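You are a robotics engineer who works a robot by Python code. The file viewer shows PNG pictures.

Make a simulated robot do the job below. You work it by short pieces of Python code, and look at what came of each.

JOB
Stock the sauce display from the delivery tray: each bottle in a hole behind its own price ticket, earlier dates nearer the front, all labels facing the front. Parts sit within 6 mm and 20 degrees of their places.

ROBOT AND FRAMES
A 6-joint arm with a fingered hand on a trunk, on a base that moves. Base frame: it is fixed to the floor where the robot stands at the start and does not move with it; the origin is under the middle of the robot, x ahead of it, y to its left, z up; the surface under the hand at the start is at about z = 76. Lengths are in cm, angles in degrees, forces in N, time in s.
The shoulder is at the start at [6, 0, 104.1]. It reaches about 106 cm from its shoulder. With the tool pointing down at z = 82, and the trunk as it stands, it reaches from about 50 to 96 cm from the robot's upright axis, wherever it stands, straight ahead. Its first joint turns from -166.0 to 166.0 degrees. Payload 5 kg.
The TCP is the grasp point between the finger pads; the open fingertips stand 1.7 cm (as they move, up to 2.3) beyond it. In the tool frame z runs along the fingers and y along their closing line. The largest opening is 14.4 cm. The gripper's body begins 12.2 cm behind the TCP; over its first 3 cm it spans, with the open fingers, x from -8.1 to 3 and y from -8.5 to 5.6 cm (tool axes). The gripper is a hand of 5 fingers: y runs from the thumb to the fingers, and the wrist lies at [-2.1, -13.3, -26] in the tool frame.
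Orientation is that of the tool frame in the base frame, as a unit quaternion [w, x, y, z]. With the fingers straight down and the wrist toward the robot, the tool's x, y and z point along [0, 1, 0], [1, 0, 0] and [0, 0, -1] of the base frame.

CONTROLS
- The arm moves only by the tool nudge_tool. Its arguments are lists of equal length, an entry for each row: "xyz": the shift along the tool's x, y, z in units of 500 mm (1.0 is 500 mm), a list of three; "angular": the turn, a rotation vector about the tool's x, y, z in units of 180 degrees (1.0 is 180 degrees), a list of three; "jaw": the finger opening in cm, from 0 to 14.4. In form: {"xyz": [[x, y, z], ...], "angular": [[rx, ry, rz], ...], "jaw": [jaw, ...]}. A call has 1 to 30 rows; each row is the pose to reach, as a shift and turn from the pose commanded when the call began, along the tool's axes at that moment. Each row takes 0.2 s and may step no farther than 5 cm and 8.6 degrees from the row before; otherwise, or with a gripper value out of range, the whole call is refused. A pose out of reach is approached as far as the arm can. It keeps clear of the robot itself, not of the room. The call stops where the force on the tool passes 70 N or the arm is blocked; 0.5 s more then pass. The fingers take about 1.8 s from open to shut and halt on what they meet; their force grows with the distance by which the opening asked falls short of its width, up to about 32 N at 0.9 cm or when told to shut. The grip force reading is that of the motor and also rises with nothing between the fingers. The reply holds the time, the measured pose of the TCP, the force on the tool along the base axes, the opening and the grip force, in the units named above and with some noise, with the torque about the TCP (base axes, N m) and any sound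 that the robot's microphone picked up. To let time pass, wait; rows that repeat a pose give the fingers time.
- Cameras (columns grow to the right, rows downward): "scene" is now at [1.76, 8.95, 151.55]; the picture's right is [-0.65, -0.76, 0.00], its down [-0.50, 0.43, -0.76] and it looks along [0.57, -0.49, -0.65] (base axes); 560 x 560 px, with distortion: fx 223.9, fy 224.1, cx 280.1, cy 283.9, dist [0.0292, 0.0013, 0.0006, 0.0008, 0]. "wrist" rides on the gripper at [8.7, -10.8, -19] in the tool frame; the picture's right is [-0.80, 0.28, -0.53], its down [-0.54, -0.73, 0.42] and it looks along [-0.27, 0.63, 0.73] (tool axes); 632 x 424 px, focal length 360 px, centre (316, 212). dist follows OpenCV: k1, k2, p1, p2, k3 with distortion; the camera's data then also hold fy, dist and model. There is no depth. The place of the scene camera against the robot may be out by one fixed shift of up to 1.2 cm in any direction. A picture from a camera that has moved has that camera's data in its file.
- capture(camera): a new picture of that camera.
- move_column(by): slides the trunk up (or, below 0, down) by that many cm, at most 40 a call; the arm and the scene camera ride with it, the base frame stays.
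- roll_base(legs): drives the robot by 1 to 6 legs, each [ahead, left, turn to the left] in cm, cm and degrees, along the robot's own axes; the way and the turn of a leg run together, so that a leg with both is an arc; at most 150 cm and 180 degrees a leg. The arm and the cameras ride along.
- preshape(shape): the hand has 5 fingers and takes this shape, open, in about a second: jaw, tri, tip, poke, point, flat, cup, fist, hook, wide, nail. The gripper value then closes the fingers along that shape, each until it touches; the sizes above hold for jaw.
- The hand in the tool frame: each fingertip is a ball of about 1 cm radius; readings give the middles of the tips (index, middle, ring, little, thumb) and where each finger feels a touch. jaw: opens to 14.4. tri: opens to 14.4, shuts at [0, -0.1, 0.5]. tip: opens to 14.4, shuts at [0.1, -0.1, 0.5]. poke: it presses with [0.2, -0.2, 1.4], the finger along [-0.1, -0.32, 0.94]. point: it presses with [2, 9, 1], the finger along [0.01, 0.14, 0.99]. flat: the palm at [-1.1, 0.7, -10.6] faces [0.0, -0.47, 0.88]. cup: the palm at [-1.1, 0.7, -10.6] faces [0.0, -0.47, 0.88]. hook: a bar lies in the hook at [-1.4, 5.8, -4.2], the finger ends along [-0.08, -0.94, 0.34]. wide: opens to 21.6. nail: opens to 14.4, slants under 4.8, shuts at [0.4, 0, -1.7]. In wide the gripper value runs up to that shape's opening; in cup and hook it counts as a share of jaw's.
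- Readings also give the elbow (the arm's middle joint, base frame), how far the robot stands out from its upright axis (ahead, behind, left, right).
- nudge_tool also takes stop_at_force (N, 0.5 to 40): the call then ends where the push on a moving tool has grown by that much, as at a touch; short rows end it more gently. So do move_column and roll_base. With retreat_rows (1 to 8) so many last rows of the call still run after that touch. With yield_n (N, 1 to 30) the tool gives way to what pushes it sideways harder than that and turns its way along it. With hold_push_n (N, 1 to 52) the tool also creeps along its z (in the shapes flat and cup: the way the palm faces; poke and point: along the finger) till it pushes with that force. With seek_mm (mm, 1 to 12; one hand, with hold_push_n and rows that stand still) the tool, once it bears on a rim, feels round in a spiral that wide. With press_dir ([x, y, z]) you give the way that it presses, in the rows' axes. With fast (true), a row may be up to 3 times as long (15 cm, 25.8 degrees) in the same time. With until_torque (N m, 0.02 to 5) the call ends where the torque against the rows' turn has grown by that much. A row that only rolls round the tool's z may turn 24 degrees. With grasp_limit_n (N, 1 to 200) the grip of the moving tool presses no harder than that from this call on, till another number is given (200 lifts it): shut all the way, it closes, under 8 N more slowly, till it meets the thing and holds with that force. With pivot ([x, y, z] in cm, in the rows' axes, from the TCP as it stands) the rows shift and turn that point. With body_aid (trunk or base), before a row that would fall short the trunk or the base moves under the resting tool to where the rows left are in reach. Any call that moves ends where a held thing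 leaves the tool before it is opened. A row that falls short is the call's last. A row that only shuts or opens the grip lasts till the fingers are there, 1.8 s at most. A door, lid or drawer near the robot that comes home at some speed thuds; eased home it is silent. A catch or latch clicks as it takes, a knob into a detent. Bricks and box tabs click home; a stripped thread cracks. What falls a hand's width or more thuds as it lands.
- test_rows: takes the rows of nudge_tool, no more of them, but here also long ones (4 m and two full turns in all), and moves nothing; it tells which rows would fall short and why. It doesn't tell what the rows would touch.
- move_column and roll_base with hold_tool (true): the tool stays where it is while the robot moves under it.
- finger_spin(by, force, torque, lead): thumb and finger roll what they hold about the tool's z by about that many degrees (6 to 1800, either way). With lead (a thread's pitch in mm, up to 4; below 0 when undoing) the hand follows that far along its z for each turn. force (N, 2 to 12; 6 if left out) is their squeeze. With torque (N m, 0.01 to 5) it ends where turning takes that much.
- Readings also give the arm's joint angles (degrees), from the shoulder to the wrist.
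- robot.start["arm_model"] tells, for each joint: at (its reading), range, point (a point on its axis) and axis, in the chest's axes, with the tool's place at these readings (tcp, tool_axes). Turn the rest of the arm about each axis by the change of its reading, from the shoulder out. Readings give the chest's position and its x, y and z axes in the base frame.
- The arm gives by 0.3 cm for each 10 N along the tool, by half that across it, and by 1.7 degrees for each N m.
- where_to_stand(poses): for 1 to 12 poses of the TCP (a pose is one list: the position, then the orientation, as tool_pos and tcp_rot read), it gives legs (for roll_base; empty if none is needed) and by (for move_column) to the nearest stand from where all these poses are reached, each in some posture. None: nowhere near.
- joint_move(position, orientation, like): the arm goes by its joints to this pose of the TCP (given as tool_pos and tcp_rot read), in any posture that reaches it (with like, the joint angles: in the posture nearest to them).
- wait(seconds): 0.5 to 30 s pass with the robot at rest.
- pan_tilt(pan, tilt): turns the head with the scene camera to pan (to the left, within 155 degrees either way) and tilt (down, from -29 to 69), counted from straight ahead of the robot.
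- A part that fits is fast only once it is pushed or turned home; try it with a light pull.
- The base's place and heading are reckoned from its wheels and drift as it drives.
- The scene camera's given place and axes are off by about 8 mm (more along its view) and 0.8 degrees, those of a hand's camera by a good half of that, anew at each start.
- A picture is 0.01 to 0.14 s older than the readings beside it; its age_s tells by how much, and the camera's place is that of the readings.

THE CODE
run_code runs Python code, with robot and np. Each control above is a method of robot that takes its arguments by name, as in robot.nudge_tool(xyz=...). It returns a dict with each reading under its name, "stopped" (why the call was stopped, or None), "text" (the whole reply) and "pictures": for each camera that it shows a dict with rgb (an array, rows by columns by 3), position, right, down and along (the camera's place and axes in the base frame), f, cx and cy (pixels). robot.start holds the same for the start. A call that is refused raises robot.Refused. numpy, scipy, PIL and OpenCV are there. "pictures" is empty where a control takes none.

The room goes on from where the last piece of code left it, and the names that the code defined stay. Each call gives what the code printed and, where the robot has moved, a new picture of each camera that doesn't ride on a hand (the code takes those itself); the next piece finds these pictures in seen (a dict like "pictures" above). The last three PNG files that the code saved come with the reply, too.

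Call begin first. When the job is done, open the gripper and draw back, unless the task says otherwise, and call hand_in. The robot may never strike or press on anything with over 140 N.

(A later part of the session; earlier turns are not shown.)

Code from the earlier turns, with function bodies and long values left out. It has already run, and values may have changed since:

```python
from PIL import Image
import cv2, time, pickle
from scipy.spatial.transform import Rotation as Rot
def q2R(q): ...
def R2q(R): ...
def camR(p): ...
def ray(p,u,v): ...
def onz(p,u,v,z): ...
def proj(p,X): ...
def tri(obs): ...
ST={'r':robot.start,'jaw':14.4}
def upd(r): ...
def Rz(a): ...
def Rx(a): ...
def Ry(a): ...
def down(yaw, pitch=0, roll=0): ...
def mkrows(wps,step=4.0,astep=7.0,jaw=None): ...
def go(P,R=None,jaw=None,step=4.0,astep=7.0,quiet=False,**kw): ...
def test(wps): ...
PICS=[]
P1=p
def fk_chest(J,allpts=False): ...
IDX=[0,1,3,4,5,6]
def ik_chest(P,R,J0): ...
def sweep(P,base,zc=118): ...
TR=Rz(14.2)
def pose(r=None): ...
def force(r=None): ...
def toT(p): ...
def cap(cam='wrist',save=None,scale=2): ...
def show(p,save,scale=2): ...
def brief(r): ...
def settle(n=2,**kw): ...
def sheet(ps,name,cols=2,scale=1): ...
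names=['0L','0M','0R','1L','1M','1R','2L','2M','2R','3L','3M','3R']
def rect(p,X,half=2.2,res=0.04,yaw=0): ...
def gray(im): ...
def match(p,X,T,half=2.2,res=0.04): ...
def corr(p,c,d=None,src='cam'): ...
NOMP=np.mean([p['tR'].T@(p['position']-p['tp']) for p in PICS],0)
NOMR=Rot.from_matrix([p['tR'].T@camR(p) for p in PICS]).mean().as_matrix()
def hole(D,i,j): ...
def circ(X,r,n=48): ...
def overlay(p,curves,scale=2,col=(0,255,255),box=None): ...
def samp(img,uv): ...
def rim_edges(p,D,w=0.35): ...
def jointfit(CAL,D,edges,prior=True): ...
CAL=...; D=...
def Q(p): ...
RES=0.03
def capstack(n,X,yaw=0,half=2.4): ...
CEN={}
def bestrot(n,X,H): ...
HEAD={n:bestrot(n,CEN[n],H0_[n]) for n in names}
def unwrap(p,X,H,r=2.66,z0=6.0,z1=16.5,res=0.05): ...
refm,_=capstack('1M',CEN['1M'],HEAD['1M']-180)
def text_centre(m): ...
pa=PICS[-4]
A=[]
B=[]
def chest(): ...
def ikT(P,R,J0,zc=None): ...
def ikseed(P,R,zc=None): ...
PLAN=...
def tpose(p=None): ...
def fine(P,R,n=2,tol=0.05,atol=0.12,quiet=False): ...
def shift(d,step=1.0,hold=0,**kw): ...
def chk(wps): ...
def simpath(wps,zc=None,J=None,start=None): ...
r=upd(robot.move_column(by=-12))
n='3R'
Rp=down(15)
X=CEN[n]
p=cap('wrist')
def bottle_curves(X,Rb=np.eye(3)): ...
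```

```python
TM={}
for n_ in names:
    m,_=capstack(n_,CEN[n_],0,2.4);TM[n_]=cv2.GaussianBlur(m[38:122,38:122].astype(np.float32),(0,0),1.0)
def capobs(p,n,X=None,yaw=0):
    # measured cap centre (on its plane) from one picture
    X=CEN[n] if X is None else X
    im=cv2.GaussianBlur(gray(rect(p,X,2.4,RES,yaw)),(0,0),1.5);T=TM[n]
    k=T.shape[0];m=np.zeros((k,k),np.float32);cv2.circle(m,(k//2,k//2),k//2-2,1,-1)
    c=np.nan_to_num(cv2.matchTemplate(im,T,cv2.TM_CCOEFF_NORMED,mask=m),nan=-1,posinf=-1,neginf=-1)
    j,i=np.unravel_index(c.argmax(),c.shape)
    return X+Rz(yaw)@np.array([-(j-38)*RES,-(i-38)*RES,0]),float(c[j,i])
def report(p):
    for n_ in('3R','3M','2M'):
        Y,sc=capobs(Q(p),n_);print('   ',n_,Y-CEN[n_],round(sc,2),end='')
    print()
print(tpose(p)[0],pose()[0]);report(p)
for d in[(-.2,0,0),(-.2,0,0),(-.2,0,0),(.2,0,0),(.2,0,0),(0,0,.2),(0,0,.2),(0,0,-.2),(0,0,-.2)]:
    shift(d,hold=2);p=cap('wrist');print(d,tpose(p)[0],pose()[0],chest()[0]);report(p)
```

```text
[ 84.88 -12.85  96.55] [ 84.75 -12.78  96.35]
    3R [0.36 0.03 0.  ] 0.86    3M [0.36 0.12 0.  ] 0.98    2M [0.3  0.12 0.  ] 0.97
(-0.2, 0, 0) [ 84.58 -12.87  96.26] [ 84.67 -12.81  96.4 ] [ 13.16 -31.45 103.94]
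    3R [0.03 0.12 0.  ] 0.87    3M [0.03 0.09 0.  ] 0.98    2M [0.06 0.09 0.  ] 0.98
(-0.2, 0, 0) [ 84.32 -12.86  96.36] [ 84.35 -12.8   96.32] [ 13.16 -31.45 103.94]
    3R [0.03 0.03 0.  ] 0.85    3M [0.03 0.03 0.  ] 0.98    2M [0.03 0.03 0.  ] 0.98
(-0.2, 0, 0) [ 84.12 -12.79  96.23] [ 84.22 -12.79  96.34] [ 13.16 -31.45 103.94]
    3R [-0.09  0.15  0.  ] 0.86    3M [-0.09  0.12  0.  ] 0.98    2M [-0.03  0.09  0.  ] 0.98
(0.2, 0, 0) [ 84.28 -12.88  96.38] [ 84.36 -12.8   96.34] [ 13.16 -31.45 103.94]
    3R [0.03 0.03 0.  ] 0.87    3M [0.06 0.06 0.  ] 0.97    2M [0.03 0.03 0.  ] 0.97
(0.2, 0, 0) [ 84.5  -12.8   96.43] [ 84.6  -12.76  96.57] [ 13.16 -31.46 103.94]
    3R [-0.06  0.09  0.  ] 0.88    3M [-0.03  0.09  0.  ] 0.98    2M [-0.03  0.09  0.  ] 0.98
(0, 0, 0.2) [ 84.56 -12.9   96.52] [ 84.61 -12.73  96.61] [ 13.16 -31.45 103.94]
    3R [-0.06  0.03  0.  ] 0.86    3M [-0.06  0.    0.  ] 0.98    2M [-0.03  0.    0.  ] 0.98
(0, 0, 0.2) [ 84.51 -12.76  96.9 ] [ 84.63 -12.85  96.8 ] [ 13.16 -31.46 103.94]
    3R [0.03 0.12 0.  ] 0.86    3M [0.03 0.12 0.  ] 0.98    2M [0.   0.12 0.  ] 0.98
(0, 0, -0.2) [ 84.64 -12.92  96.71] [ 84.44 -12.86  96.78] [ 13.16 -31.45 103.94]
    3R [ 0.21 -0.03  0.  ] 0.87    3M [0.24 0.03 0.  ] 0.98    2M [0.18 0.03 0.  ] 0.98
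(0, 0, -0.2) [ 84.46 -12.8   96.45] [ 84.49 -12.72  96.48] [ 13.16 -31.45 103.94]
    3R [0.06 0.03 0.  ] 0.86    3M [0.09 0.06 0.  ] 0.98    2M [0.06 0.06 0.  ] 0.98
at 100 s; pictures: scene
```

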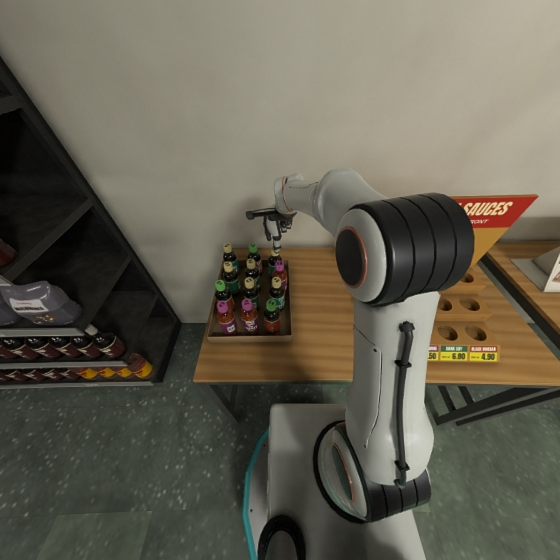

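```python
def meanpose(n=4,eps=0.03,verbose=False):
    Ps=[];Rs=[]
    for k in range(n):
        d=eps*(1 if k%2==0 else -1)
        upd(robot.nudge_tool(xyz=[[0,0,-d/50]],angular=[[0,0,0]],jaw=[ST['jaw']]))
        for P,R in(pose(),tpose()):
            Ps.append(P+(R[:,2]*eps if k%2==0 else 0));Rs.append(R)
    if verbose: print(np.array(Ps))
    return np.mean(Ps,0),Rot.from_matrix(Rs).mean().as_matrix()
print(meanpose(6,verbose=True))
for k in range(3):
    settle(1);print(pose()[0],tpose()[0])
```

```text
[[ 84.49 -12.72  96.45]
 [ 84.47 -12.8   96.43]
 [ 84.49 -12.72  96.49]
 [ 84.47 -12.8   96.46]
 [ 84.49 -12.72  96.46]
 [ 84.47 -12.8   96.43]
 [ 84.49 -12.72  96.48]
 [ 84.47 -12.8   96.46]
 [ 84.49 -12.73  96.45]
 [ 84.47 -12.8   96.43]
 [ 84.49 -12.72  96.49]
 [ 84.47 -12.8   96.46]]
(array([ 84.48, -12.76,  96.46]), array([[-0.26,  0.97, -0.  ],
       [ 0.97,  0.26, -0.  ],
       [-0.  , -0.  , -1.  ]]))
[ 84.49 -12.72  96.48] [ 84.47 -12.8   96.46]
[ 84.49 -12.72  96.48] [ 84.47 -12.8   96.46]
[ 84.49 -12.72  96.48] [ 84.47 -12.8   96.46]
at 103 s; pictures: scene
```

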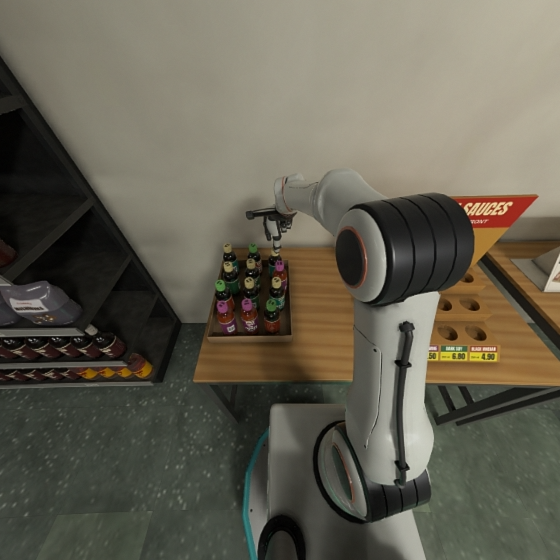

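```python
EST={'P':np.array([84.48,-12.78,96.46]),'R':tpose()[1],'v':0.07**2}
def est(): return EST['P'].copy(),EST['R'].copy()
def fuse(reset=False):
    if reset: EST['v']=100.
    for P,R in(pose(),tpose()):
        k=EST['v']/(EST['v']+0.1**2)
        EST['P']=EST['P']+k*(P-EST['P']);EST['R']=EST['R']@Rot.from_rotvec(k*Rot.from_matrix(EST['R'].T@R).as_rotvec()).as_matrix();EST['v']*=1-k
def nudge(rows,**kw):
    P0,R0=est();r=upd(robot.nudge_tool(**rows,**kw))
    d=np.array(rows['xyz'][-1])*50;a=np.array(rows['angular'][-1])*np.pi
    EST['P']=P0+R0@d;EST['R']=R0@Rot.from_rotvec(a).as_matrix()
    mv=np.linalg.norm(d)+15*np.linalg.norm(a)
    odd=bool(r['stopped']) or np.linalg.norm(pose()[0]-EST['P'])>0.55 or any(k in kw for k in('yield_n','hold_push_n'))
    if odd: fuse(True)
    elif mv>0.25:
        EST['v']+=0.015**2+(0.003*mv)**2;fuse()
    return r
def mkrows(wps,step=4.0,astep=7.0,jaw=None,ease=False):
    P0,R0=est();P,R=P0,R0;xyz=[];ang=[]
    for (P1,R1) in wps:
        P1=np.array(P1,float); rv=Rot.from_matrix(R.T@R1).as_rotvec()
        n=max(1,int(np.ceil(max(np.linalg.norm(P1-P)/step,np.degrees(np.linalg.norm(rv))/astep))))
        ss=np.arange(1,n+1)/n
        if ease and n>=2: w=np.r_[0.3,0.7,np.ones(n-1),0.7,0.3];ss=np.cumsum(w)/w.sum()
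        for s in ss:
            Pi=P+(P1-P)*s;Ri=R@Rot.from_rotvec(rv*s).as_matrix()
            xyz.append((R0.T@(Pi-P0)/50).tolist());ang.append((Rot.from_matrix(R0.T@Ri).as_rotvec()/np.pi).tolist())
        P,R=P1,R1
    j=ST['jaw'] if jaw is None else jaw
    return dict(xyz=xyz,angular=ang,jaw=[j]*len(xyz))
def brief(r):
    P,R=est()
    print('t',r['t'],'P',P,'yaw %.1f'%np.degrees(np.arctan2(R[1,1],R[0,1])),'z',R[:,2],'F',force(r),'T',TR@np.array(r['ft_torque']),'w',r['grip_width'],'gf',r['gripper_force'],'J',np.round(np.array(r['joint angles'])[IDX]).astype(int).tolist(),'stop',r['stopped'])
    for k in r:
        if k not in KNOWN: print('    >',k,r[k])
KNOWN=set(robot.start)|{'mean force','joints allow a turn about the tool\'s z of'}
def go(P,R=None,jaw=None,step=3.0,astep=6.0,quiet=False,**kw):
    if R is None: R=est()[1]
    if jaw is not None: ST['jaw']=jaw
    while True:
        rows=mkrows([(P,R)],step,astep,ease=True);n=len(rows['xyz'])
        if n>30: rows={k:v[:30] for k,v in rows.items()}
        r=nudge(rows,**kw)
        if n<=30 or r['stopped']: break
    if not quiet or r['stopped']: brief(r)
    return r
def settle(n=2,**kw):
    return nudge(dict(xyz=[[0,0,0]]*n,angular=[[0,0,0]]*n,jaw=[ST['jaw']]*n),**kw)
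def shift(d,step=1.0,**kw):
    return go(est()[0]+np.array(d,float),step=step,**kw)
def campic(p):
    # picture with the filtered pose and the calibration
    q=dict(p);P,R=p.get('est',(p['tp'],p['tR']));q['position']=P+R@NOMP;q['right'],q['down'],q['along']=(R@NOMR).T
    return corr(q,CAL)
def snap(save=None,scale=2):
    p=cap('wrist',save,scale);p['est']=est();return campic(p)
for dz in(5,4.2,3.4,2.6):
    go(X+[0,0,dz],Rp,quiet=True);q=snap();print(dz,est()[0],capobs(q,'3R'),capobs(q,'3M')[0]-CEN['3M'])
r=go(X+[0,0,-0.75],Rp,step=0.7,stop_at_force=4)
q=snap();overlay(q,bottle_curves(X),4,box=(170,160,420,400)).save('o.png');print(capobs(q,'3R'))
```

```text
5 [ 84.64 -12.9   97.86] (array([ 84.63, -12.8 ,  92.87]), 0.8875243663787842) [0.03 0.15 0.  ]
4.2 [ 84.68 -12.91  97.12] (array([ 84.69, -12.86,  92.87]), 0.8750292658805847) [0.09 0.12 0.  ]
3.4 [ 84.67 -12.94  96.28] (array([ 84.75, -12.74,  92.87]), 0.8663898706436157) [0.12 0.15 0.  ]
2.6 [ 84.65 -12.93  95.48] (array([ 84.75, -12.83,  92.87]), 0.8474732637405396) [0.03 0.12 0.  ]
t 107.4 P [ 84.68 -12.93  92.11] yaw 15.0 z [-0.  0. -1.] F [ 0.63 -0.46 -0.3 ] T [ 0.01 -0.05 -0.02] w 5.46 gf 0.1 J [-13, 23, 97, -4, 27, -10] stop None
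(array([ 84.66, -12.8 ,  92.87]), 0.8400692343711853)
at 107 s; pictures: scene, o.png
```

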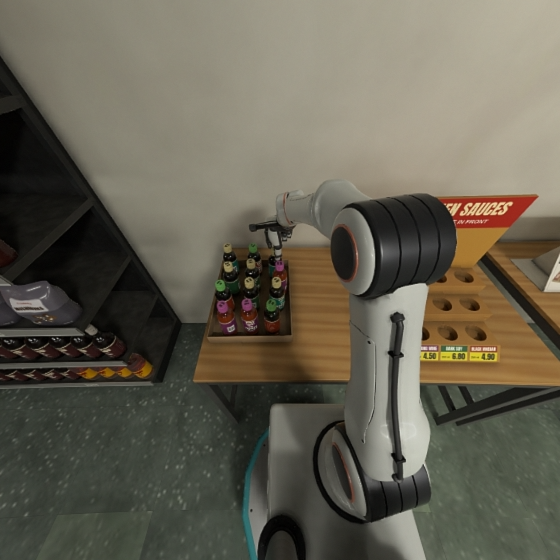

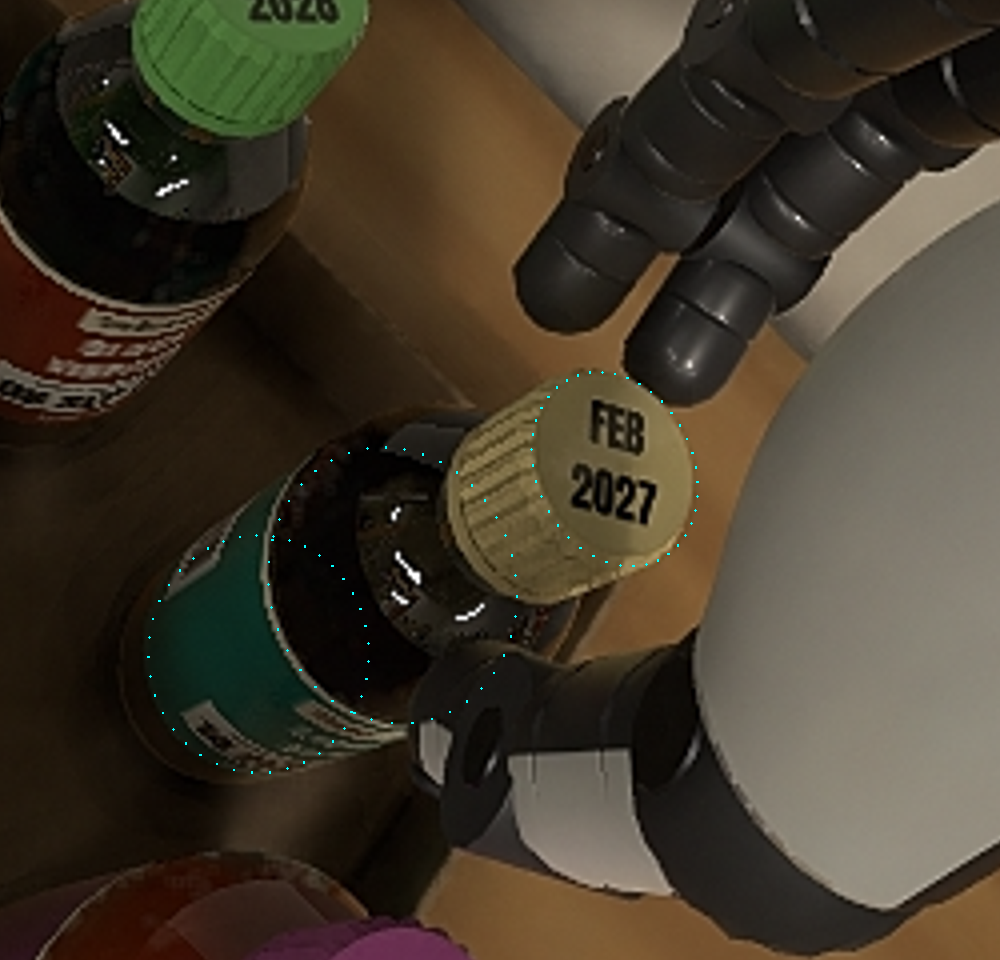

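```python
F0=np.array(upd(robot.wait(seconds=1))['mean force'])
ST['jaw']=3.4;settle(2)
ST['jaw']=0;r=settle(3,grasp_limit_n=20);brief(r);print(r['fingertips'])
q1=snap();GP=est()
r=shift([0,0,2],step=0.6);print(r['fingertips'])
print('weight',np.array(upd(robot.wait(seconds=1))['mean force'])-F0)
q2=snap()
def held(GP,X):
    P,R=est();Rb=R@GP[1].T;return P+Rb@(X-GP[0]),Rb
box=(180,220,370,380)
sheet([overlay(q1,bottle_curves(X),4,box=box),overlay(q2,bottle_curves(*held(GP,X)),4,box=box)],'o.png')
```

```text
t 111.4 P [ 84.68 -12.93  92.11] yaw 15.0 z [-0.  0. -1.] F [ 0.58  0.56 -0.2 ] T [-0.   -0.07 -0.01] w 2.43 gf 13.7 J [-13, 23, 97, -4, 27, -10] stop None
    > touch [[0.9, 1.3, 0.48], [-0.79, 1.21, 0.4], None, None, [0.12, -1.48, 0.32]]
[[1.16, 2.13, 0.54], [-1.28, 1.89, 0.48], [-3.46, -0.93, -8.45], [-5.05, -0.96, -9.41], [0.05, -2.42, 0.36]]
t 113.0 P [ 84.66 -12.92  94.09] yaw 15.0 z [-0.  0. -1.] F [-0.02 -0.32 -3.  ] T [ 0.01 -0.04  0.01] w 2.19 gf 20.2 J [-13, 22, 96, -5, 29, -11] stop None
    > touch [[0.97, 1.41, 0.51], [-0.79, 1.3, 0.49], None, None, [0.11, -1.4, 0.4]]
[[1.29, 2.09, 0.58], [-1.18, 1.88, 0.43], [-3.61, -0.63, -9.23], [-5.17, -0.79, -9.99], [-0.02, -2.28, 0.41]]
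weight [ 0.25  0.14 -3.16]
at 114 s; pictures: scene, o.png
```

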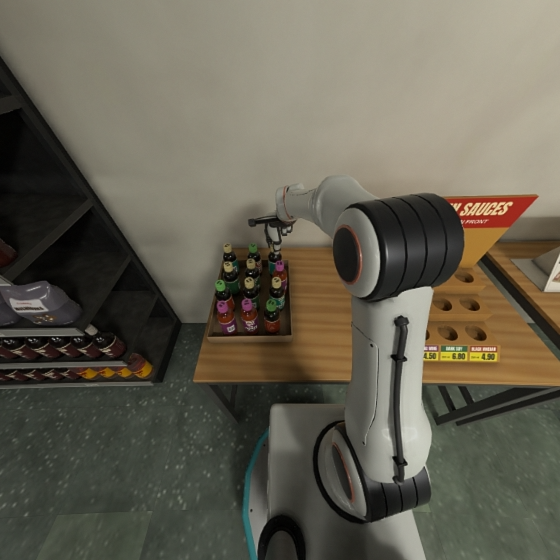

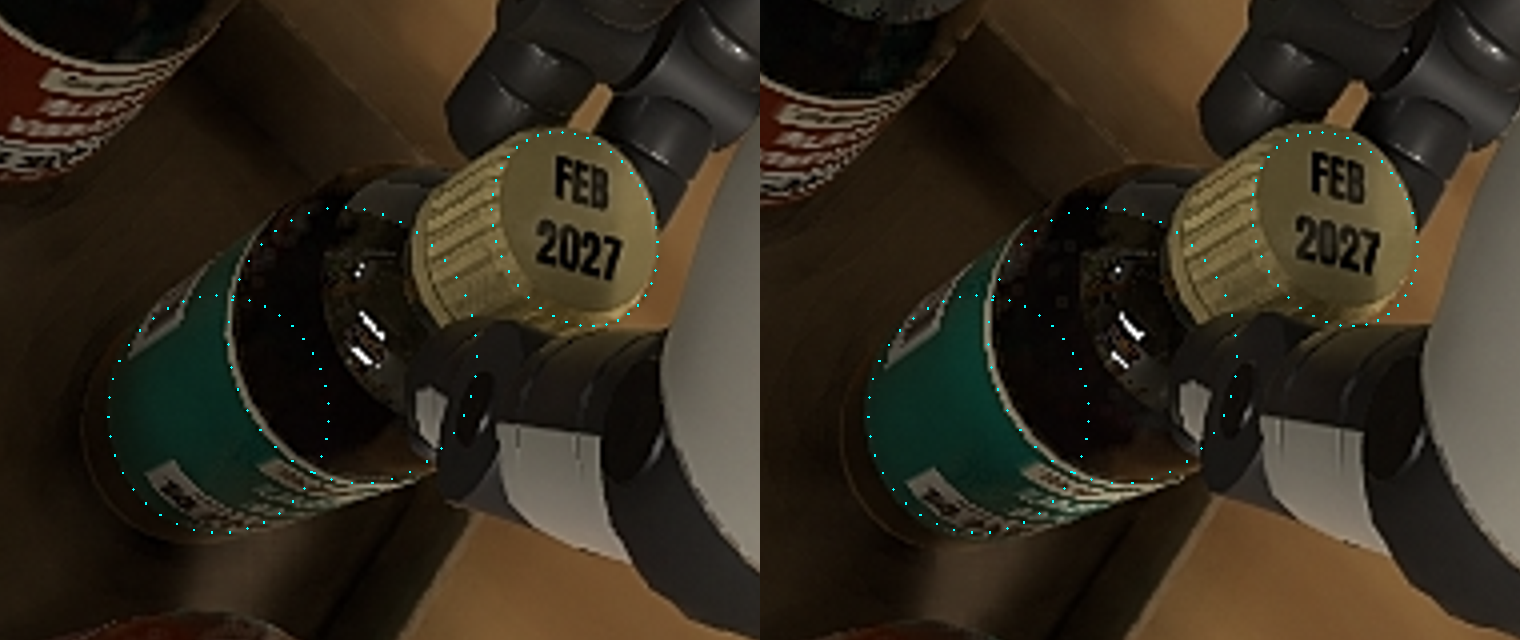

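```python
FRONT=180+D[3]
def wrap(a): return (a+180)%360-180
def target(GP,X,dl,h,zb):
    # tool pose that puts the bottle's axis on hole h, bottom at height zb
    R=Rz(dl)@GP[1];capP=np.r_[h[:2],zb+BH];return capP-Rz(dl)@(X-GP[0]),R
BH=16.55
dl=wrap(FRONT-HEAD[n]);h=hole(D,0,0)
Pt,Rt=target(GP,X,dl,h,h[2]+1.5)
wps=[(np.r_[GP[0][:2],112],GP[1]),(np.r_[Pt[:2],112],Rt),(Pt,Rt),(Pt-[0,0,6],Rt)]
simpath(wps);assert chk(wps)
go(*wps[0],step=2.5);go(*wps[1]);go(Pt+[0,0,3],Rt,step=2.5);go(Pt+[0,0,1],Rt);go(Pt,Rt)
q=snap();Xh,Rb=held(GP,X)
def hole_curves(): return [circ(hole(D,i,j),D[7]) for i in range(3) for j in range(4)]
overlay(q,bottle_curves(Xh,Rb)+hole_curves(),4,box=(130,170,400,424)).save('o.png')
```

```text
sim min [-13. -24.  78. -14.  29. -65.] max [ 43.  18. 140.  32.  61. -12.] err 0.0 maxstep 13.0
t 116.6 P [ 84.68 -12.98 111.97] yaw 15.0 z [-0.  0. -1.] F [-0.39 -0.51 -3.2 ] T [ 0.    0.   -0.01] w 2.1 gf 20.5 J [-13, 16, 78, -14, 57, -17] stop None
    > touch [[0.85, 1.4, 0.6], [-0.63, 1.28, 0.52], None, None, [0.12, -1.53, 0.37]]
t 121.7 P [ 54.96 -53.96 112.07] yaw -16.4 z [-0. -0. -1.] F [ 0.34 -0.12 -3.  ] T [-0.   -0.03 -0.03] w 2.1 gf 19.2 J [43, -24, 119, 3, 61, -50] stop None
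    > touch [[0.81, 1.44, 0.58], [-0.72, 1.36, 0.63], None, None, [0.1, -1.51, 0.39]]
t 123.7 P [ 55.01 -54.02 101.12] yaw -16.8 z [ 0. -0. -1.] F [-0.2   0.78 -3.2 ] T [-0.    0.01  0.  ] w 2.1 gf 20.1 J [43, -21, 132, 15, 43, -53] stop None
    > touch [[0.92, 1.38, 0.46], [-0.82, 1.29, 0.63], None, None, [0.09, -1.53, 0.38]]
t 124.5 P [ 54.98 -53.97  99.15] yaw -16.7 z [ 0.  0. -1.] F [-0.82 -0.   -2.4 ] T [-0.   -0.02  0.  ] w 2.1 gf 19.8 J [43, -20, 134, 17, 40, -54] stop None
    > touch [[0.92, 1.35, 0.44], [-0.85, 1.3, 0.61], None, None, [0.13, -1.43, 0.35]]
t 125.0 P [ 55.01 -54.03  98.19] yaw -16.6 z [ 0.  0. -1.] F [ 0.05 -0.19 -2.9 ] T [ 0.01 -0.01  0.02] w 2.1 gf 20.0 J [43, -19, 135, 19, 38, -55] stop None
    > touch [[0.92, 1.36, 0.54], [-0.74, 1.26, 0.62], None, None, [0.11, -1.53, 0.39]]
at 125 s; pictures: scene, o.png
```

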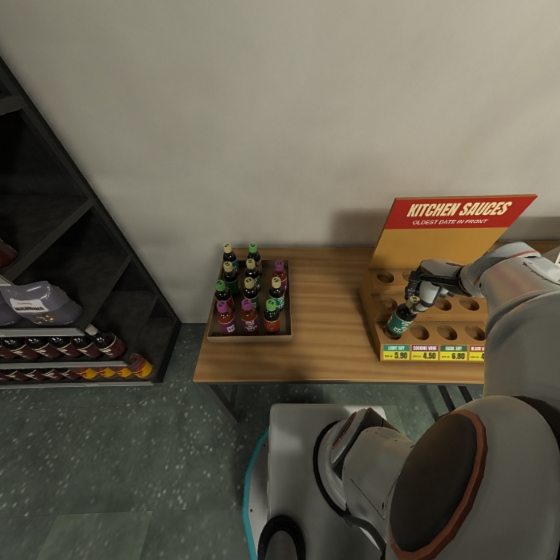

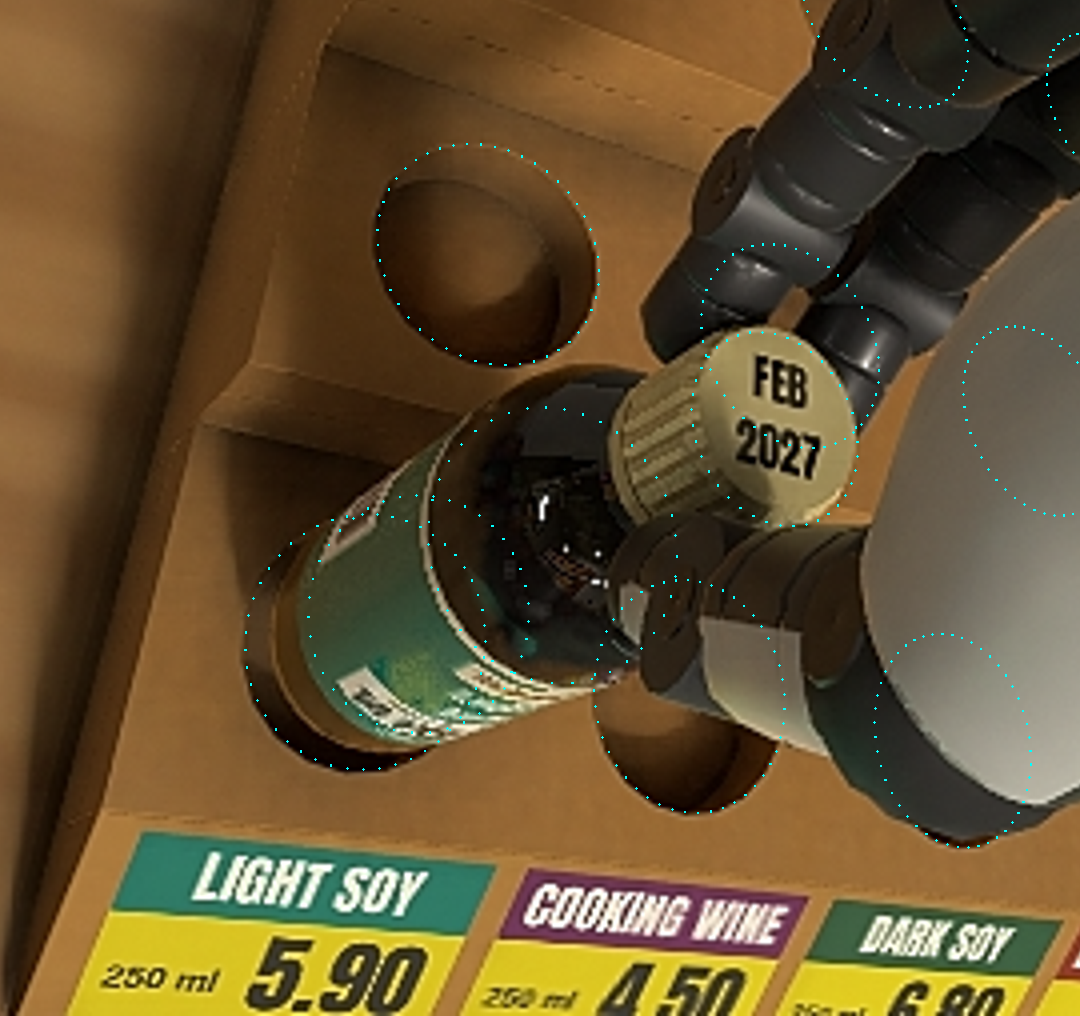

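```python
r=go(Pt-[0,0,3],Rt,step=0.5,stop_at_force=3)
if not r['stopped']:
    r=go(Pt-[0,0,7],Rt,step=0.3,stop_at_force=3)
print('bottom z',held(GP,X)[0][2]-BH,'F',np.array(upd(robot.wait(seconds=1))['mean force'])-F0)
q=snap();Xh,Rb=held(GP,X)
overlay(q,bottle_curves(Xh,Rb)+hole_curves(),4,box=(130,170,400,424)).save('o.png')
```

```text
t 127.2 P [ 55.03 -54.04  95.21] yaw -16.7 z [ 0.  0. -1.] F [-0.27  0.65 -3.3 ] T [ 0.02  0.01 -0.01] w 2.05 gf 20.2 J [43, -16, 138, 24, 33, -59] stop None
    > touch [[0.94, 1.24, 0.53], [-0.83, 1.15, 0.53], None, None, [0.1, -1.59, 0.41]]
t 128.7 P [ 55.15 -54.08  94.78] yaw -16.8 z [ 0.  0. -1.] F [-0.17  0.68 -1.3 ] T [-0.02  0.01  0.01] w 2.05 gf 20.0 J [43, -16, 138, 25, 33, -59] stop stopped in row 5: the force on the tool changed by as much as was asked; the commanded pose now lies on the row's line, as far along as the tool got
    > touch [[0.84, 1.27, 0.53], [-0.8, 1.19, 0.61], None, None, [-0.03, -1.58, 0.41]]
    > stopped in row 5 the force on the tool changed by as much as was asked; the commanded pose now lies on the row's line, as far along as the tool got
bottom z 78.99713609768257 F [ 0.24  0.27 -2.35]
at 130 s; pictures: scene, o.png
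```

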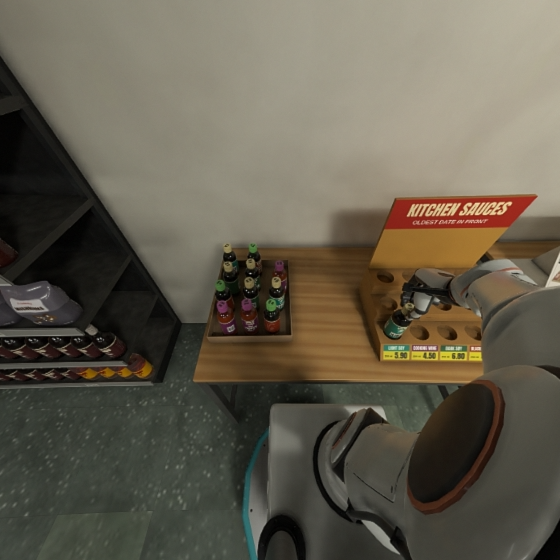

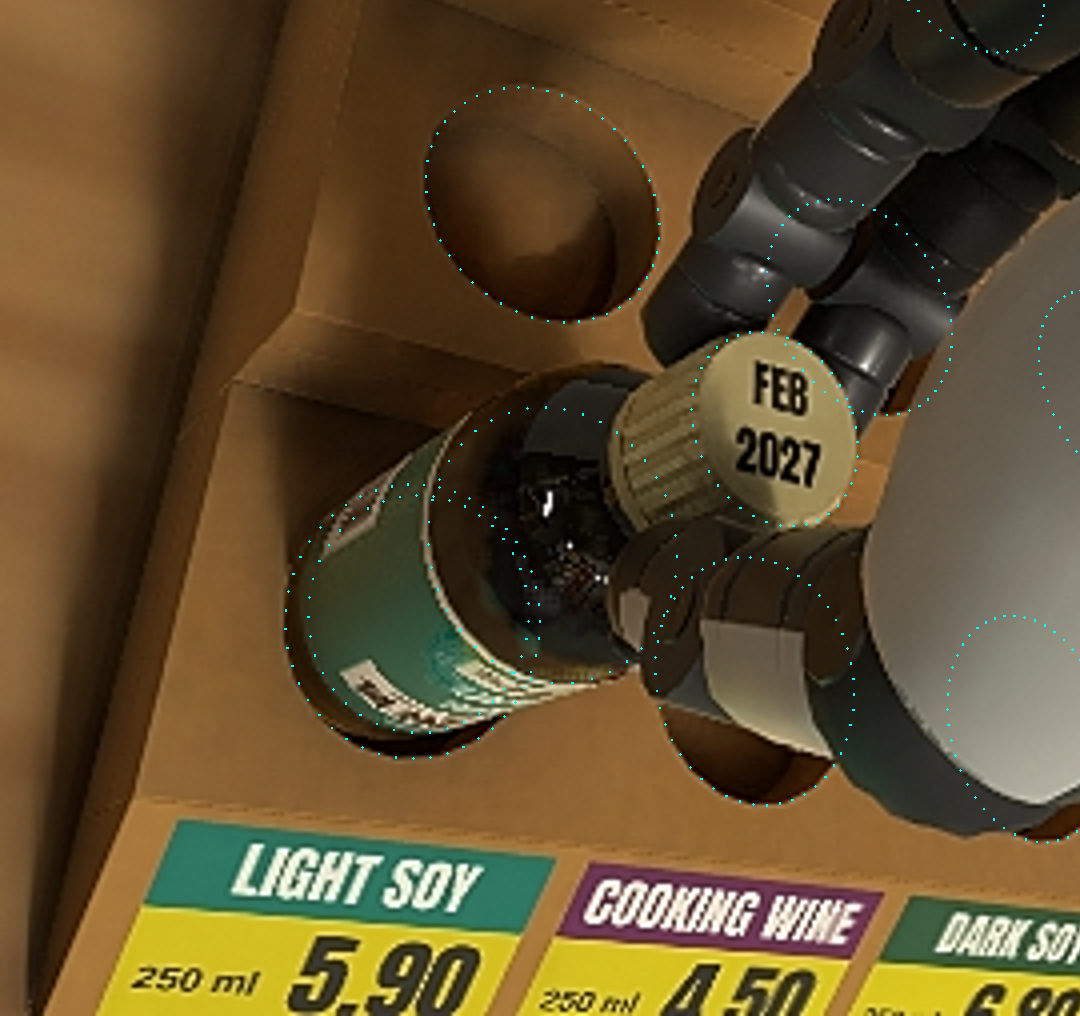

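```python
overlay(Q(12),[circ(hole(D,i,j)-[0,0,2.0],D[7]) for i in range(3) for j in range(4)],3,box=(0,100,400,424)).save('o2.png')
shift([0,0,-0.1]);print('F',np.array(upd(robot.wait(seconds=1))['mean force'])-F0)
```

```text
t 130.3 P [ 55.15 -54.08  94.68] yaw -16.8 z [ 0.  0. -1.] F [ 0.12  0.34 -0.4 ] T [0.03 0.02 0.01] w 2.05 gf 20.1 J [43, -16, 138, 26, 33, -61] stop None
    > touch [[0.94, 1.37, 0.53], [-0.82, 1.22, 0.7], None, None, [0.02, -1.62, 0.47]]
F [0.25 0.52 0.45]
at 131 s; pictures: scene, o2.png
```

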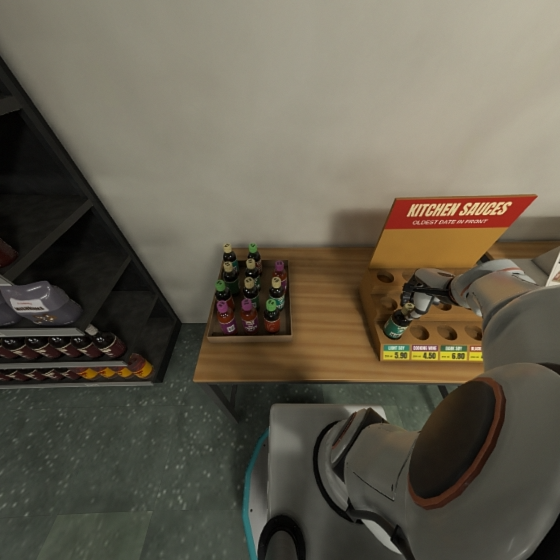

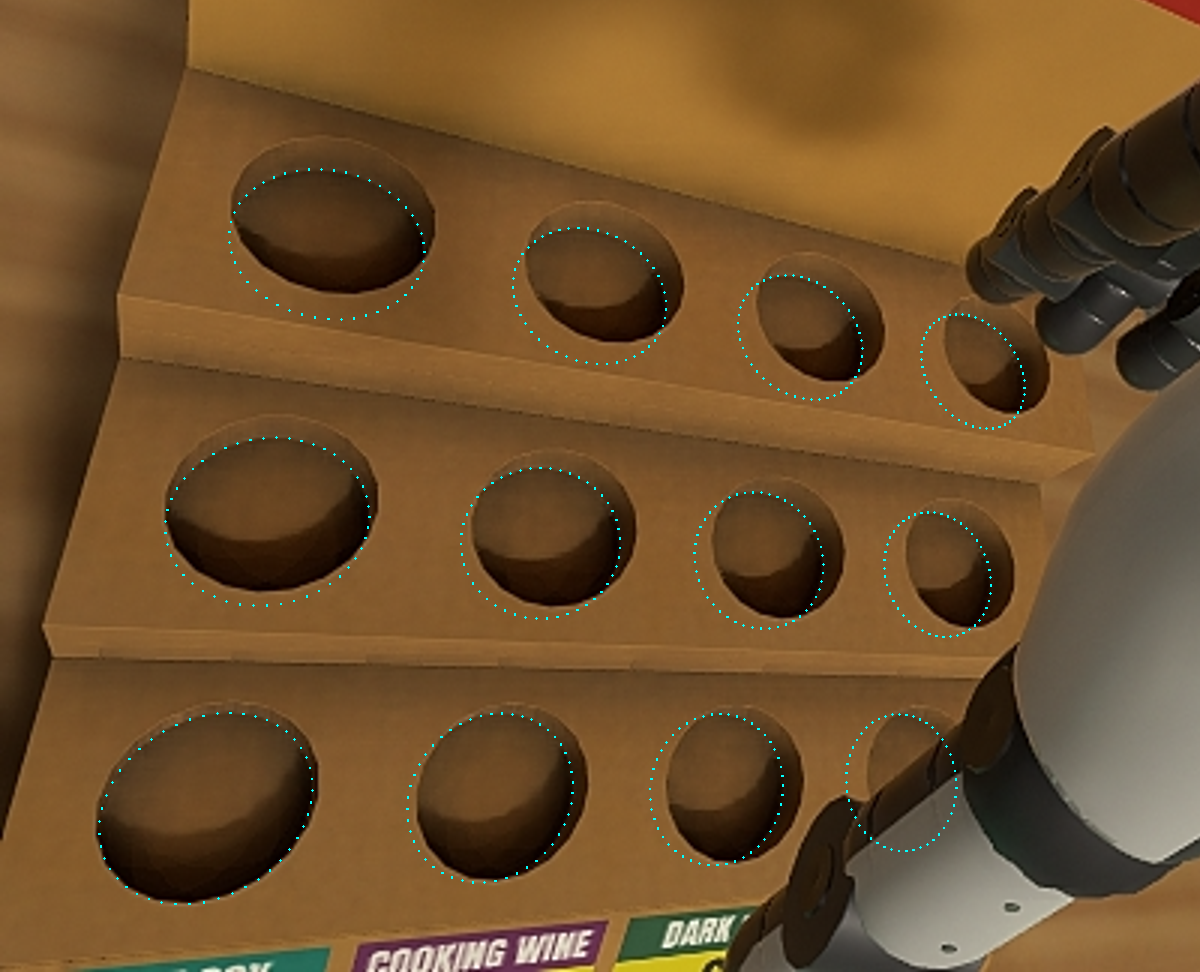

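```python
def release():
    js=[2.3,2.6,3.0,3.6,4.4,5.5,5.5];ST['jaw']=5.5
    return nudge(dict(xyz=[[0,0,0]]*len(js),angular=[[0,0,0]]*len(js),jaw=js))
r=release();brief(r)
shift([0,0,4],step=1.0,stop_at_force=5)
def placed_check(q,n,h):
    Xc=h+[0,0,BH-2.0];b=None
    for d in np.arange(-12,12.1,2):
        Y,sc=capobs(q,n,Xc,wrap(FRONT-HEAD[n])+d)
        if b is None or sc>b[0]: b=(sc,d,Y-Xc)
    print(n,'placed: score %.2f yaw err %d'%b[:2],'offset',b[2][:2]);return b
q=snap();placed_check(q,n,h)
overlay(q,bottle_curves(h+[0,0,BH-2])+hole_curves(),4,box=(130,170,400,424)).save('o.png')
```

```text
t 134.4 P [ 55.15 -54.08  94.68] yaw -16.8 z [ 0.  0. -1.] F [ 0.31  0.8  -0.4 ] T [ 0.04  0.01 -0.02] w 5.27 gf 0.0 J [43, -16, 138, 26, 33, -61] stop None
t 136.6 P [ 55.07 -54.06  98.65] yaw -16.6 z [ 0.  0. -1.] F [ 0.07  0.53 -0.4 ] T [-0.    0.02  0.  ] w 5.27 gf 0.0 J [43, -19, 135, 19, 39, -56] stop None
3R placed: score 0.95 yaw err 2 offset [0.32 0.02]
at 137 s; pictures: scene, o.png
```

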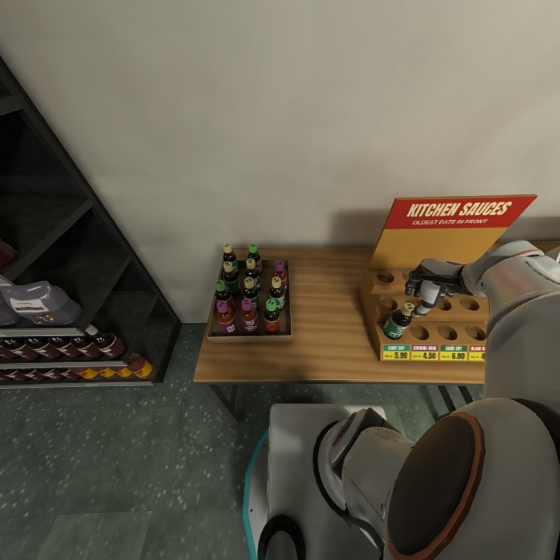

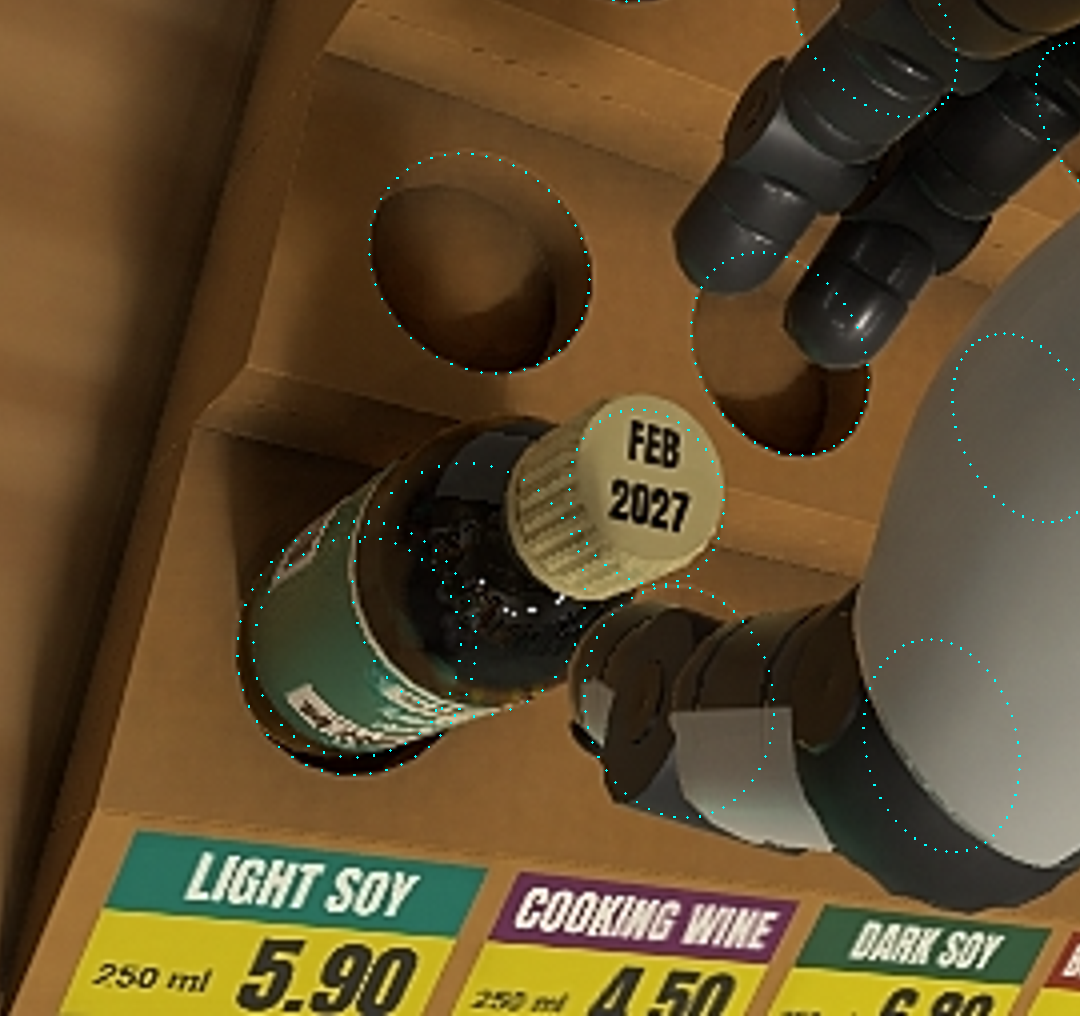

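```python
from scipy.optimize import minimize
def hp(rgb):
    g=np.log(rgb.astype(np.float32).min(2)+25);return cv2.GaussianBlur(g,(0,0),0.8)-cv2.GaussianBlur(g,(0,0),3.0)
THUMB=np.zeros((424,632),np.uint8);cv2.fillPoly(THUMB,[np.array([(268,345),(272,318),(290,297),(340,292),(345,250),(632,200),(632,424),(285,424)],np.int32)],1)
def inhand(qref,Xref,q,Xh,Rb):
    # how the held bottle lies against the rigid guess (Xh,Rb): cap shift, bottom shift, spin
    th=np.radians(np.arange(0,360,3.));N=np.stack([np.cos(th),np.sin(th),0*th],1);zz=np.arange(7.0,14.9,0.12)
    L=(2.62*N[None]-zz[:,None,None]*np.array([0,0,1.])).reshape(-1,3);NN=np.tile(N,(len(zz),1))
    d=qref['position']-(L+Xref);ok=(d*NN).sum(1)/np.linalg.norm(d,axis=1)>0.12
    uv=proj(qref,L+Xref);ok&=THUMB[np.clip(uv[:,1].astype(int),0,423),np.clip(uv[:,0].astype(int),0,631)]==0;L=L[ok]
    g=np.arange(-1.2,1.21,0.07);C=np.array([(a,b,0) for a in g for b in g if a*a+b*b<1.25**2])
    A,B=hp(qref['rgb']),hp(q['rgb'])
    def sm(I,p,Y): return samp(I,proj(p,Y)[:,None,:])[:,0]
    def nrm(v): v=v-v.mean();return v/np.linalg.norm(v)
    rl,rc=nrm(sm(A,qref,L+Xref)),nrm(sm(A,qref,C+Xref))
    def W(Y,x):
        Y=Y@(Rz(x[4]*10)@Rb).T;s=(-Y[:,2]/BH)[:,None];return Xh+Y+np.r_[x[:2],x[5]]*(1-s)+np.r_[x[2:4],x[5]]*s
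    def sc(x): return rl@nrm(sm(B,q,W(L,x))),rc@nrm(sm(B,q,W(C,x)))
    def f(x): return -sum(sc(x))+0.01*(x[5]/0.1)**2+0.002*(x[4]/0.3)**2
    st=min([np.array([0,0,a,b,0,0.]) for a in(-.4,0,.4) for b in(-.4,0,.4)],key=f)
    o=minimize(f,st,method='Nelder-Mead',options=dict(initial_simplex=st+np.r_[np.zeros((1,6)),0.1*np.eye(6)],xatol=2e-3,fatol=1e-4,maxfev=900))
    x=o.x;print('  in hand: cap',x[:2],'bottom',x[2:4],'spin %.1f dz %.2f'%(x[4]*10,x[5]),'ncc',np.array(sc(x)));return x,sc(x)
Qs=[campic(p) for p in PICS[-6:]];print([q_['est'][0].round(1).tolist() for q_ in Qs])
for q_ in Qs[1:5]:
    P,R=q_['est'];Rb=R@GP[1].T;inhand(Qs[0],X,q_,P+Rb@(X-GP[0]),Rb)
```

```text
[[84.7, -12.9, 92.1], [84.7, -12.9, 92.1], [84.7, -12.9, 94.1], [55.0, -54.0, 98.2], [55.2, -54.1, 94.8], [55.1, -54.1, 98.6]]
  in hand: cap [ 0.12 -0.03] bottom [ 0.04 -0.04] spin 0.5 dz 0.01 ncc [0.97 0.97]
  in hand: cap [0.17 0.05] bottom [-0.07 -0.12] spin 2.4 dz -0.01 ncc [0.94 0.95]
  in hand: cap [ 0.09 -0.05] bottom [-0.17  0.13] spin 1.2 dz 0.03 ncc [0.84 0.96]
  in hand: cap [-0.02 -0.07] bottom [0.08 0.11] spin 1.2 dz 0.02 ncc [0.83 0.96]
at 137 s; pictures: none, as the robot has not moved
```

```python
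import io,contextlib
KNOWN|={'touch'}
DONE={'3R':(0,0)}
G={}
def pick(n,yaw,tilt=0,zup=113.5,zin=104):
    X=CEN[n].copy();Rp=down(yaw)@Ry(tilt);P,R=est()
    ST['jaw']=5.5
    zt=max(zin,P[2])
    wps=[(np.r_[P[:2],zt],R),(np.r_[X[:2],zt],Rp),(X+[0,0,-0.75],Rp),(np.r_[X[:2],zup],Rp)]
    assert chk(wps)
    if zt>P[2]+0.3: go(*wps[0],quiet=True)
    r=go(*wps[1],quiet=True);assert not r['stopped']
    offs=[]
    for dz in(5,3.8,2.8):
        go(X+[0,0,dz],Rp,step=2.5,quiet=True);Y,sc=capobs(snap(),n)
        if sc>0.7: offs.append(Y-X)
    print(n,'cap offsets',np.array(offs)[:,:2].round(2).tolist());assert len(offs)>=2 and np.abs(offs).max()<0.6
    X=X+np.mean(offs,0)
    r=go(X+[0,0,-0.75],Rp,step=0.7,stop_at_force=4,quiet=True);assert not r['stopped']
    qref=snap();Y,sc=capobs(qref,n,X)
    if sc>0.7: X=Y
    print('  cap vs tcp',(X-est()[0]).round(2),round(sc,2))
    F0=np.array(upd(robot.wait(seconds=1))['mean force'])
    ST['jaw']=3.4;settle(2);ST['jaw']=0;r=settle(3,grasp_limit_n=20);r=settle(5)
    tc=r.get('touch');print('  grip',r['grip_width'],r['gripper_force'],tc)
    assert 1.8<r['grip_width']<2.9 and all(tc[k] is not None for k in(0,1,4))
    G.clear();G.update(n=n,X=X,GP=est(),qref=qref,F0=F0)
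    shift([0,0,1.5],step=0.6,quiet=True)
    w=np.array(upd(robot.wait(seconds=1))['mean force'])-F0;print('  weight',w);assert -4.5<w[2]<-2
    x,sc=inhand(qref,X,snap(),*held(G['GP'],X))
    if zup>est()[0][2]: go(np.r_[G['GP'][0][:2],zup],G['GP'][1],step=2.5)
def hover(i,j,dl,zt=113.5,via=None):
    h=hole(D,i,j);GP,X=G['GP'],G['X'];Pt,Rt=target(GP,X,dl,h,h[2]+1.0);P,R=est()
    wps=(via or [])+[(np.r_[Pt[:2],zt],Rt)]
    assert chk(wps+[(Pt-[0,0,3.3],Rt)])
    for w in wps:
        r=go(*w,quiet=True);assert not r['stopped']
    r=go(Pt+[0,0,3],Rt,step=2.0,quiet=True);assert not r['stopped']
    go(Pt+[0,0,1],Rt,quiet=True);go(Pt,Rt)
    q=snap();x,sc=inhand(G['qref'],X,q,*held(GP,X))
    G.update(h=h,ij=(i,j),Pt=Pt,Rt=Rt,x=x,sc=sc)
    G['img']=overlay(q,bottle_curves(*held(GP,X))+hole_curves(),3,box=(130,170,400,424))
    return x,sc
def lower(zfloor,Pt,Rt):
    GP,X=G['GP'],G['X']
    zb=lambda: held(GP,X)[0][2]-BH
    r=go(np.r_[Pt[:2],est()[0][2]-(zb()-zfloor)+0.45],Rt,step=0.5,stop_at_force=3,quiet=True)
    if not r['stopped']:
        with contextlib.redirect_stdout(io.StringIO()): r=shift([0,0,-1.0],step=0.15,stop_at_force=3,quiet=True)
    F=np.array(upd(robot.wait(seconds=1))['mean force'])-G['F0'];print('  bottom over floor %.2f'%(zb()-zfloor),'F',F,'stopped',bool(r['stopped']))
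    assert abs(zb()-zfloor)<0.35 and r['stopped']
    for k in range(3):
        if F[2]>-0.9: break
        shift([0,0,-0.08],quiet=True);F=np.array(upd(robot.wait(seconds=1))['mean force'])-G['F0']
    print('  F',F);assert F[2]>-1.3
def insert():
    x,sc=G['x'],G['sc'];Pt,Rt,h=G['Pt'].copy(),G['Rt'],G['h']
    assert min(sc)>0.55 and np.linalg.norm(x[2:4])<0.6 and abs(x[4])<0.8
    Pt[:2]-=x[2:4];go(Pt,Rt,quiet=True)
    lower(h[2]-2.0,Pt,Rt)
    release();r=shift([0,0,4],step=1.0,stop_at_force=5,quiet=True);assert not r['stopped']
    q=snap();placed_check(q,G['n'],h);DONE[G['n']]=G['ij']
    G['img2']=overlay(q,bottle_curves(h+[0,0,BH-2])+hole_curves(),3,box=(130,170,400,424))
    sheet([G['img'],G['img2']],'o.png')
def options(n,i,j,yaws,dl=None,tilt=0,zt=113.5,zup=113.5,zc=None):
    dl=wrap(FRONT-HEAD[n]) if dl is None else dl;h=hole(D,i,j)
    for y in yaws:
        Rp=down(y)@Ry(tilt);Rq=Rz(dl)@Rp;P0=CEN[n]-[0,0,.75];J,e=ikseed(P0,Rp,zc)
        print(n,y,round(y+dl),end=' ')
        simpath([(np.r_[P0[:2],zup],Rp),(np.r_[(P0[:2]+h[:2])/2,zt],Rz(dl/2)@Rp),(np.r_[h[:2],zt],Rq),(h+[0,0,13.8],Rq)],zc,J,(P0,Rp))
options('2R',0,1,[40,60,80]);options('1M',0,2,[50,70,90]);options('1L',0,3,[-100,-85,-70],zc=110)
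```

```text
2R 40 -54 sim min [ -7. -21.  88. -29.  27. -66.] max [ 40.  11. 132.  22.  65.  26.] err 0.0 maxstep 11.0
2R 60 -34 sim min [ -4. -18.  80.  -5.  26. -94.] max [ 48.  16. 131.  24.  80. -32.] err 0.0 maxstep 11.0
2R 80 -14 sim min [  -3.  -13.   69.    6.   40. -115.] max [ 54.  23. 127.  32.  99. -67.] err 0.0 maxstep 11.0
1M 50 -81 sim min [-20. -25.  96. -52.  39. -63.] max [ 42.   4. 119.  23.  67.  58.] err 0.0 maxstep 11.0
1M 70 -61 sim min [-16. -23.  89. -27.  26. -92.] max [ 48.  10. 122.  26.  77.  23.] err 0.0 maxstep 10.0
1M 90 -41 sim min [ -15.  -18.   80.   -5.   27. -114.] max [ 54.  17. 120.  21.  94. -32.] err 0.0 maxstep 11.0
1L -100 26 sim min [   -46.    -25.     44.   -113. -15072.     49.] max [   67.    49.   126. 15137.   180. 15198.] err 1.8 maxstep 15149.0
1L -85 41 sim min [ -48.  -26.   46.  -98.   49. -147.] max [ 66.  43. 127.  17. 158.  95.] err 0.0 maxstep 31.0
1L -70 56 sim min [ -50.  -25.   34.  -82.   49. -172.] max [ 64.  49. 127.  16. 150.  93.] err 0.0 maxstep 32.0
at 137 s; pictures: none, as the robot has not moved
```

```python
go(np.r_[est()[0][:2],106],quiet=True)
go((62,-32,106),down(25),quiet=True)
pick('2R',75)
dl=wrap(FRONT-HEAD['2R'])
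hover(0,1,dl);G['img'].save('o.png')
```

```text
2R cap offsets [[0.0, 0.18], [0.06, 0.3], [0.09, 0.21]]
  cap vs tcp [-0.06 -0.02  0.75] 0.97
  grip 2.34 13.7 [[0.84, 1.32, 0.65], [-0.74, 1.16, 0.44], None, None, [0.09, -1.61, 0.46]]
  weight [ 0.05 -0.18 -2.6 ]
  in hand: cap [-0.04  0.13] bottom [ 0.07 -0.12] spin 1.2 dz 0.02 ncc [0.96 0.9 ]
t 159.7 P [ 76.4  -14.77 113.5 ] yaw 75.0 z [ 0.  0. -1.] F [ 0.34  0.29 -3.1 ] T [-0.02 -0.03  0.02] w 2.28 gf 19.8 J [-3, 18, 73, 8, 93, -104] stop None
t 168.6 P [ 55.09 -63.22  97.71] yaw -19.1 z [-0.  0. -1.] F [ 0.51 -0.39 -2.3 ] T [0.   0.   0.02] w 2.2 gf 20.0 J [52, -8, 126, 24, 40, -67] stop None
  in hand: cap [0.07 0.02] bottom [-0.01  0.05] spin 0.3 dz 0.02 ncc [0.9  0.94]
at 169 s; pictures: scene, o.png
```

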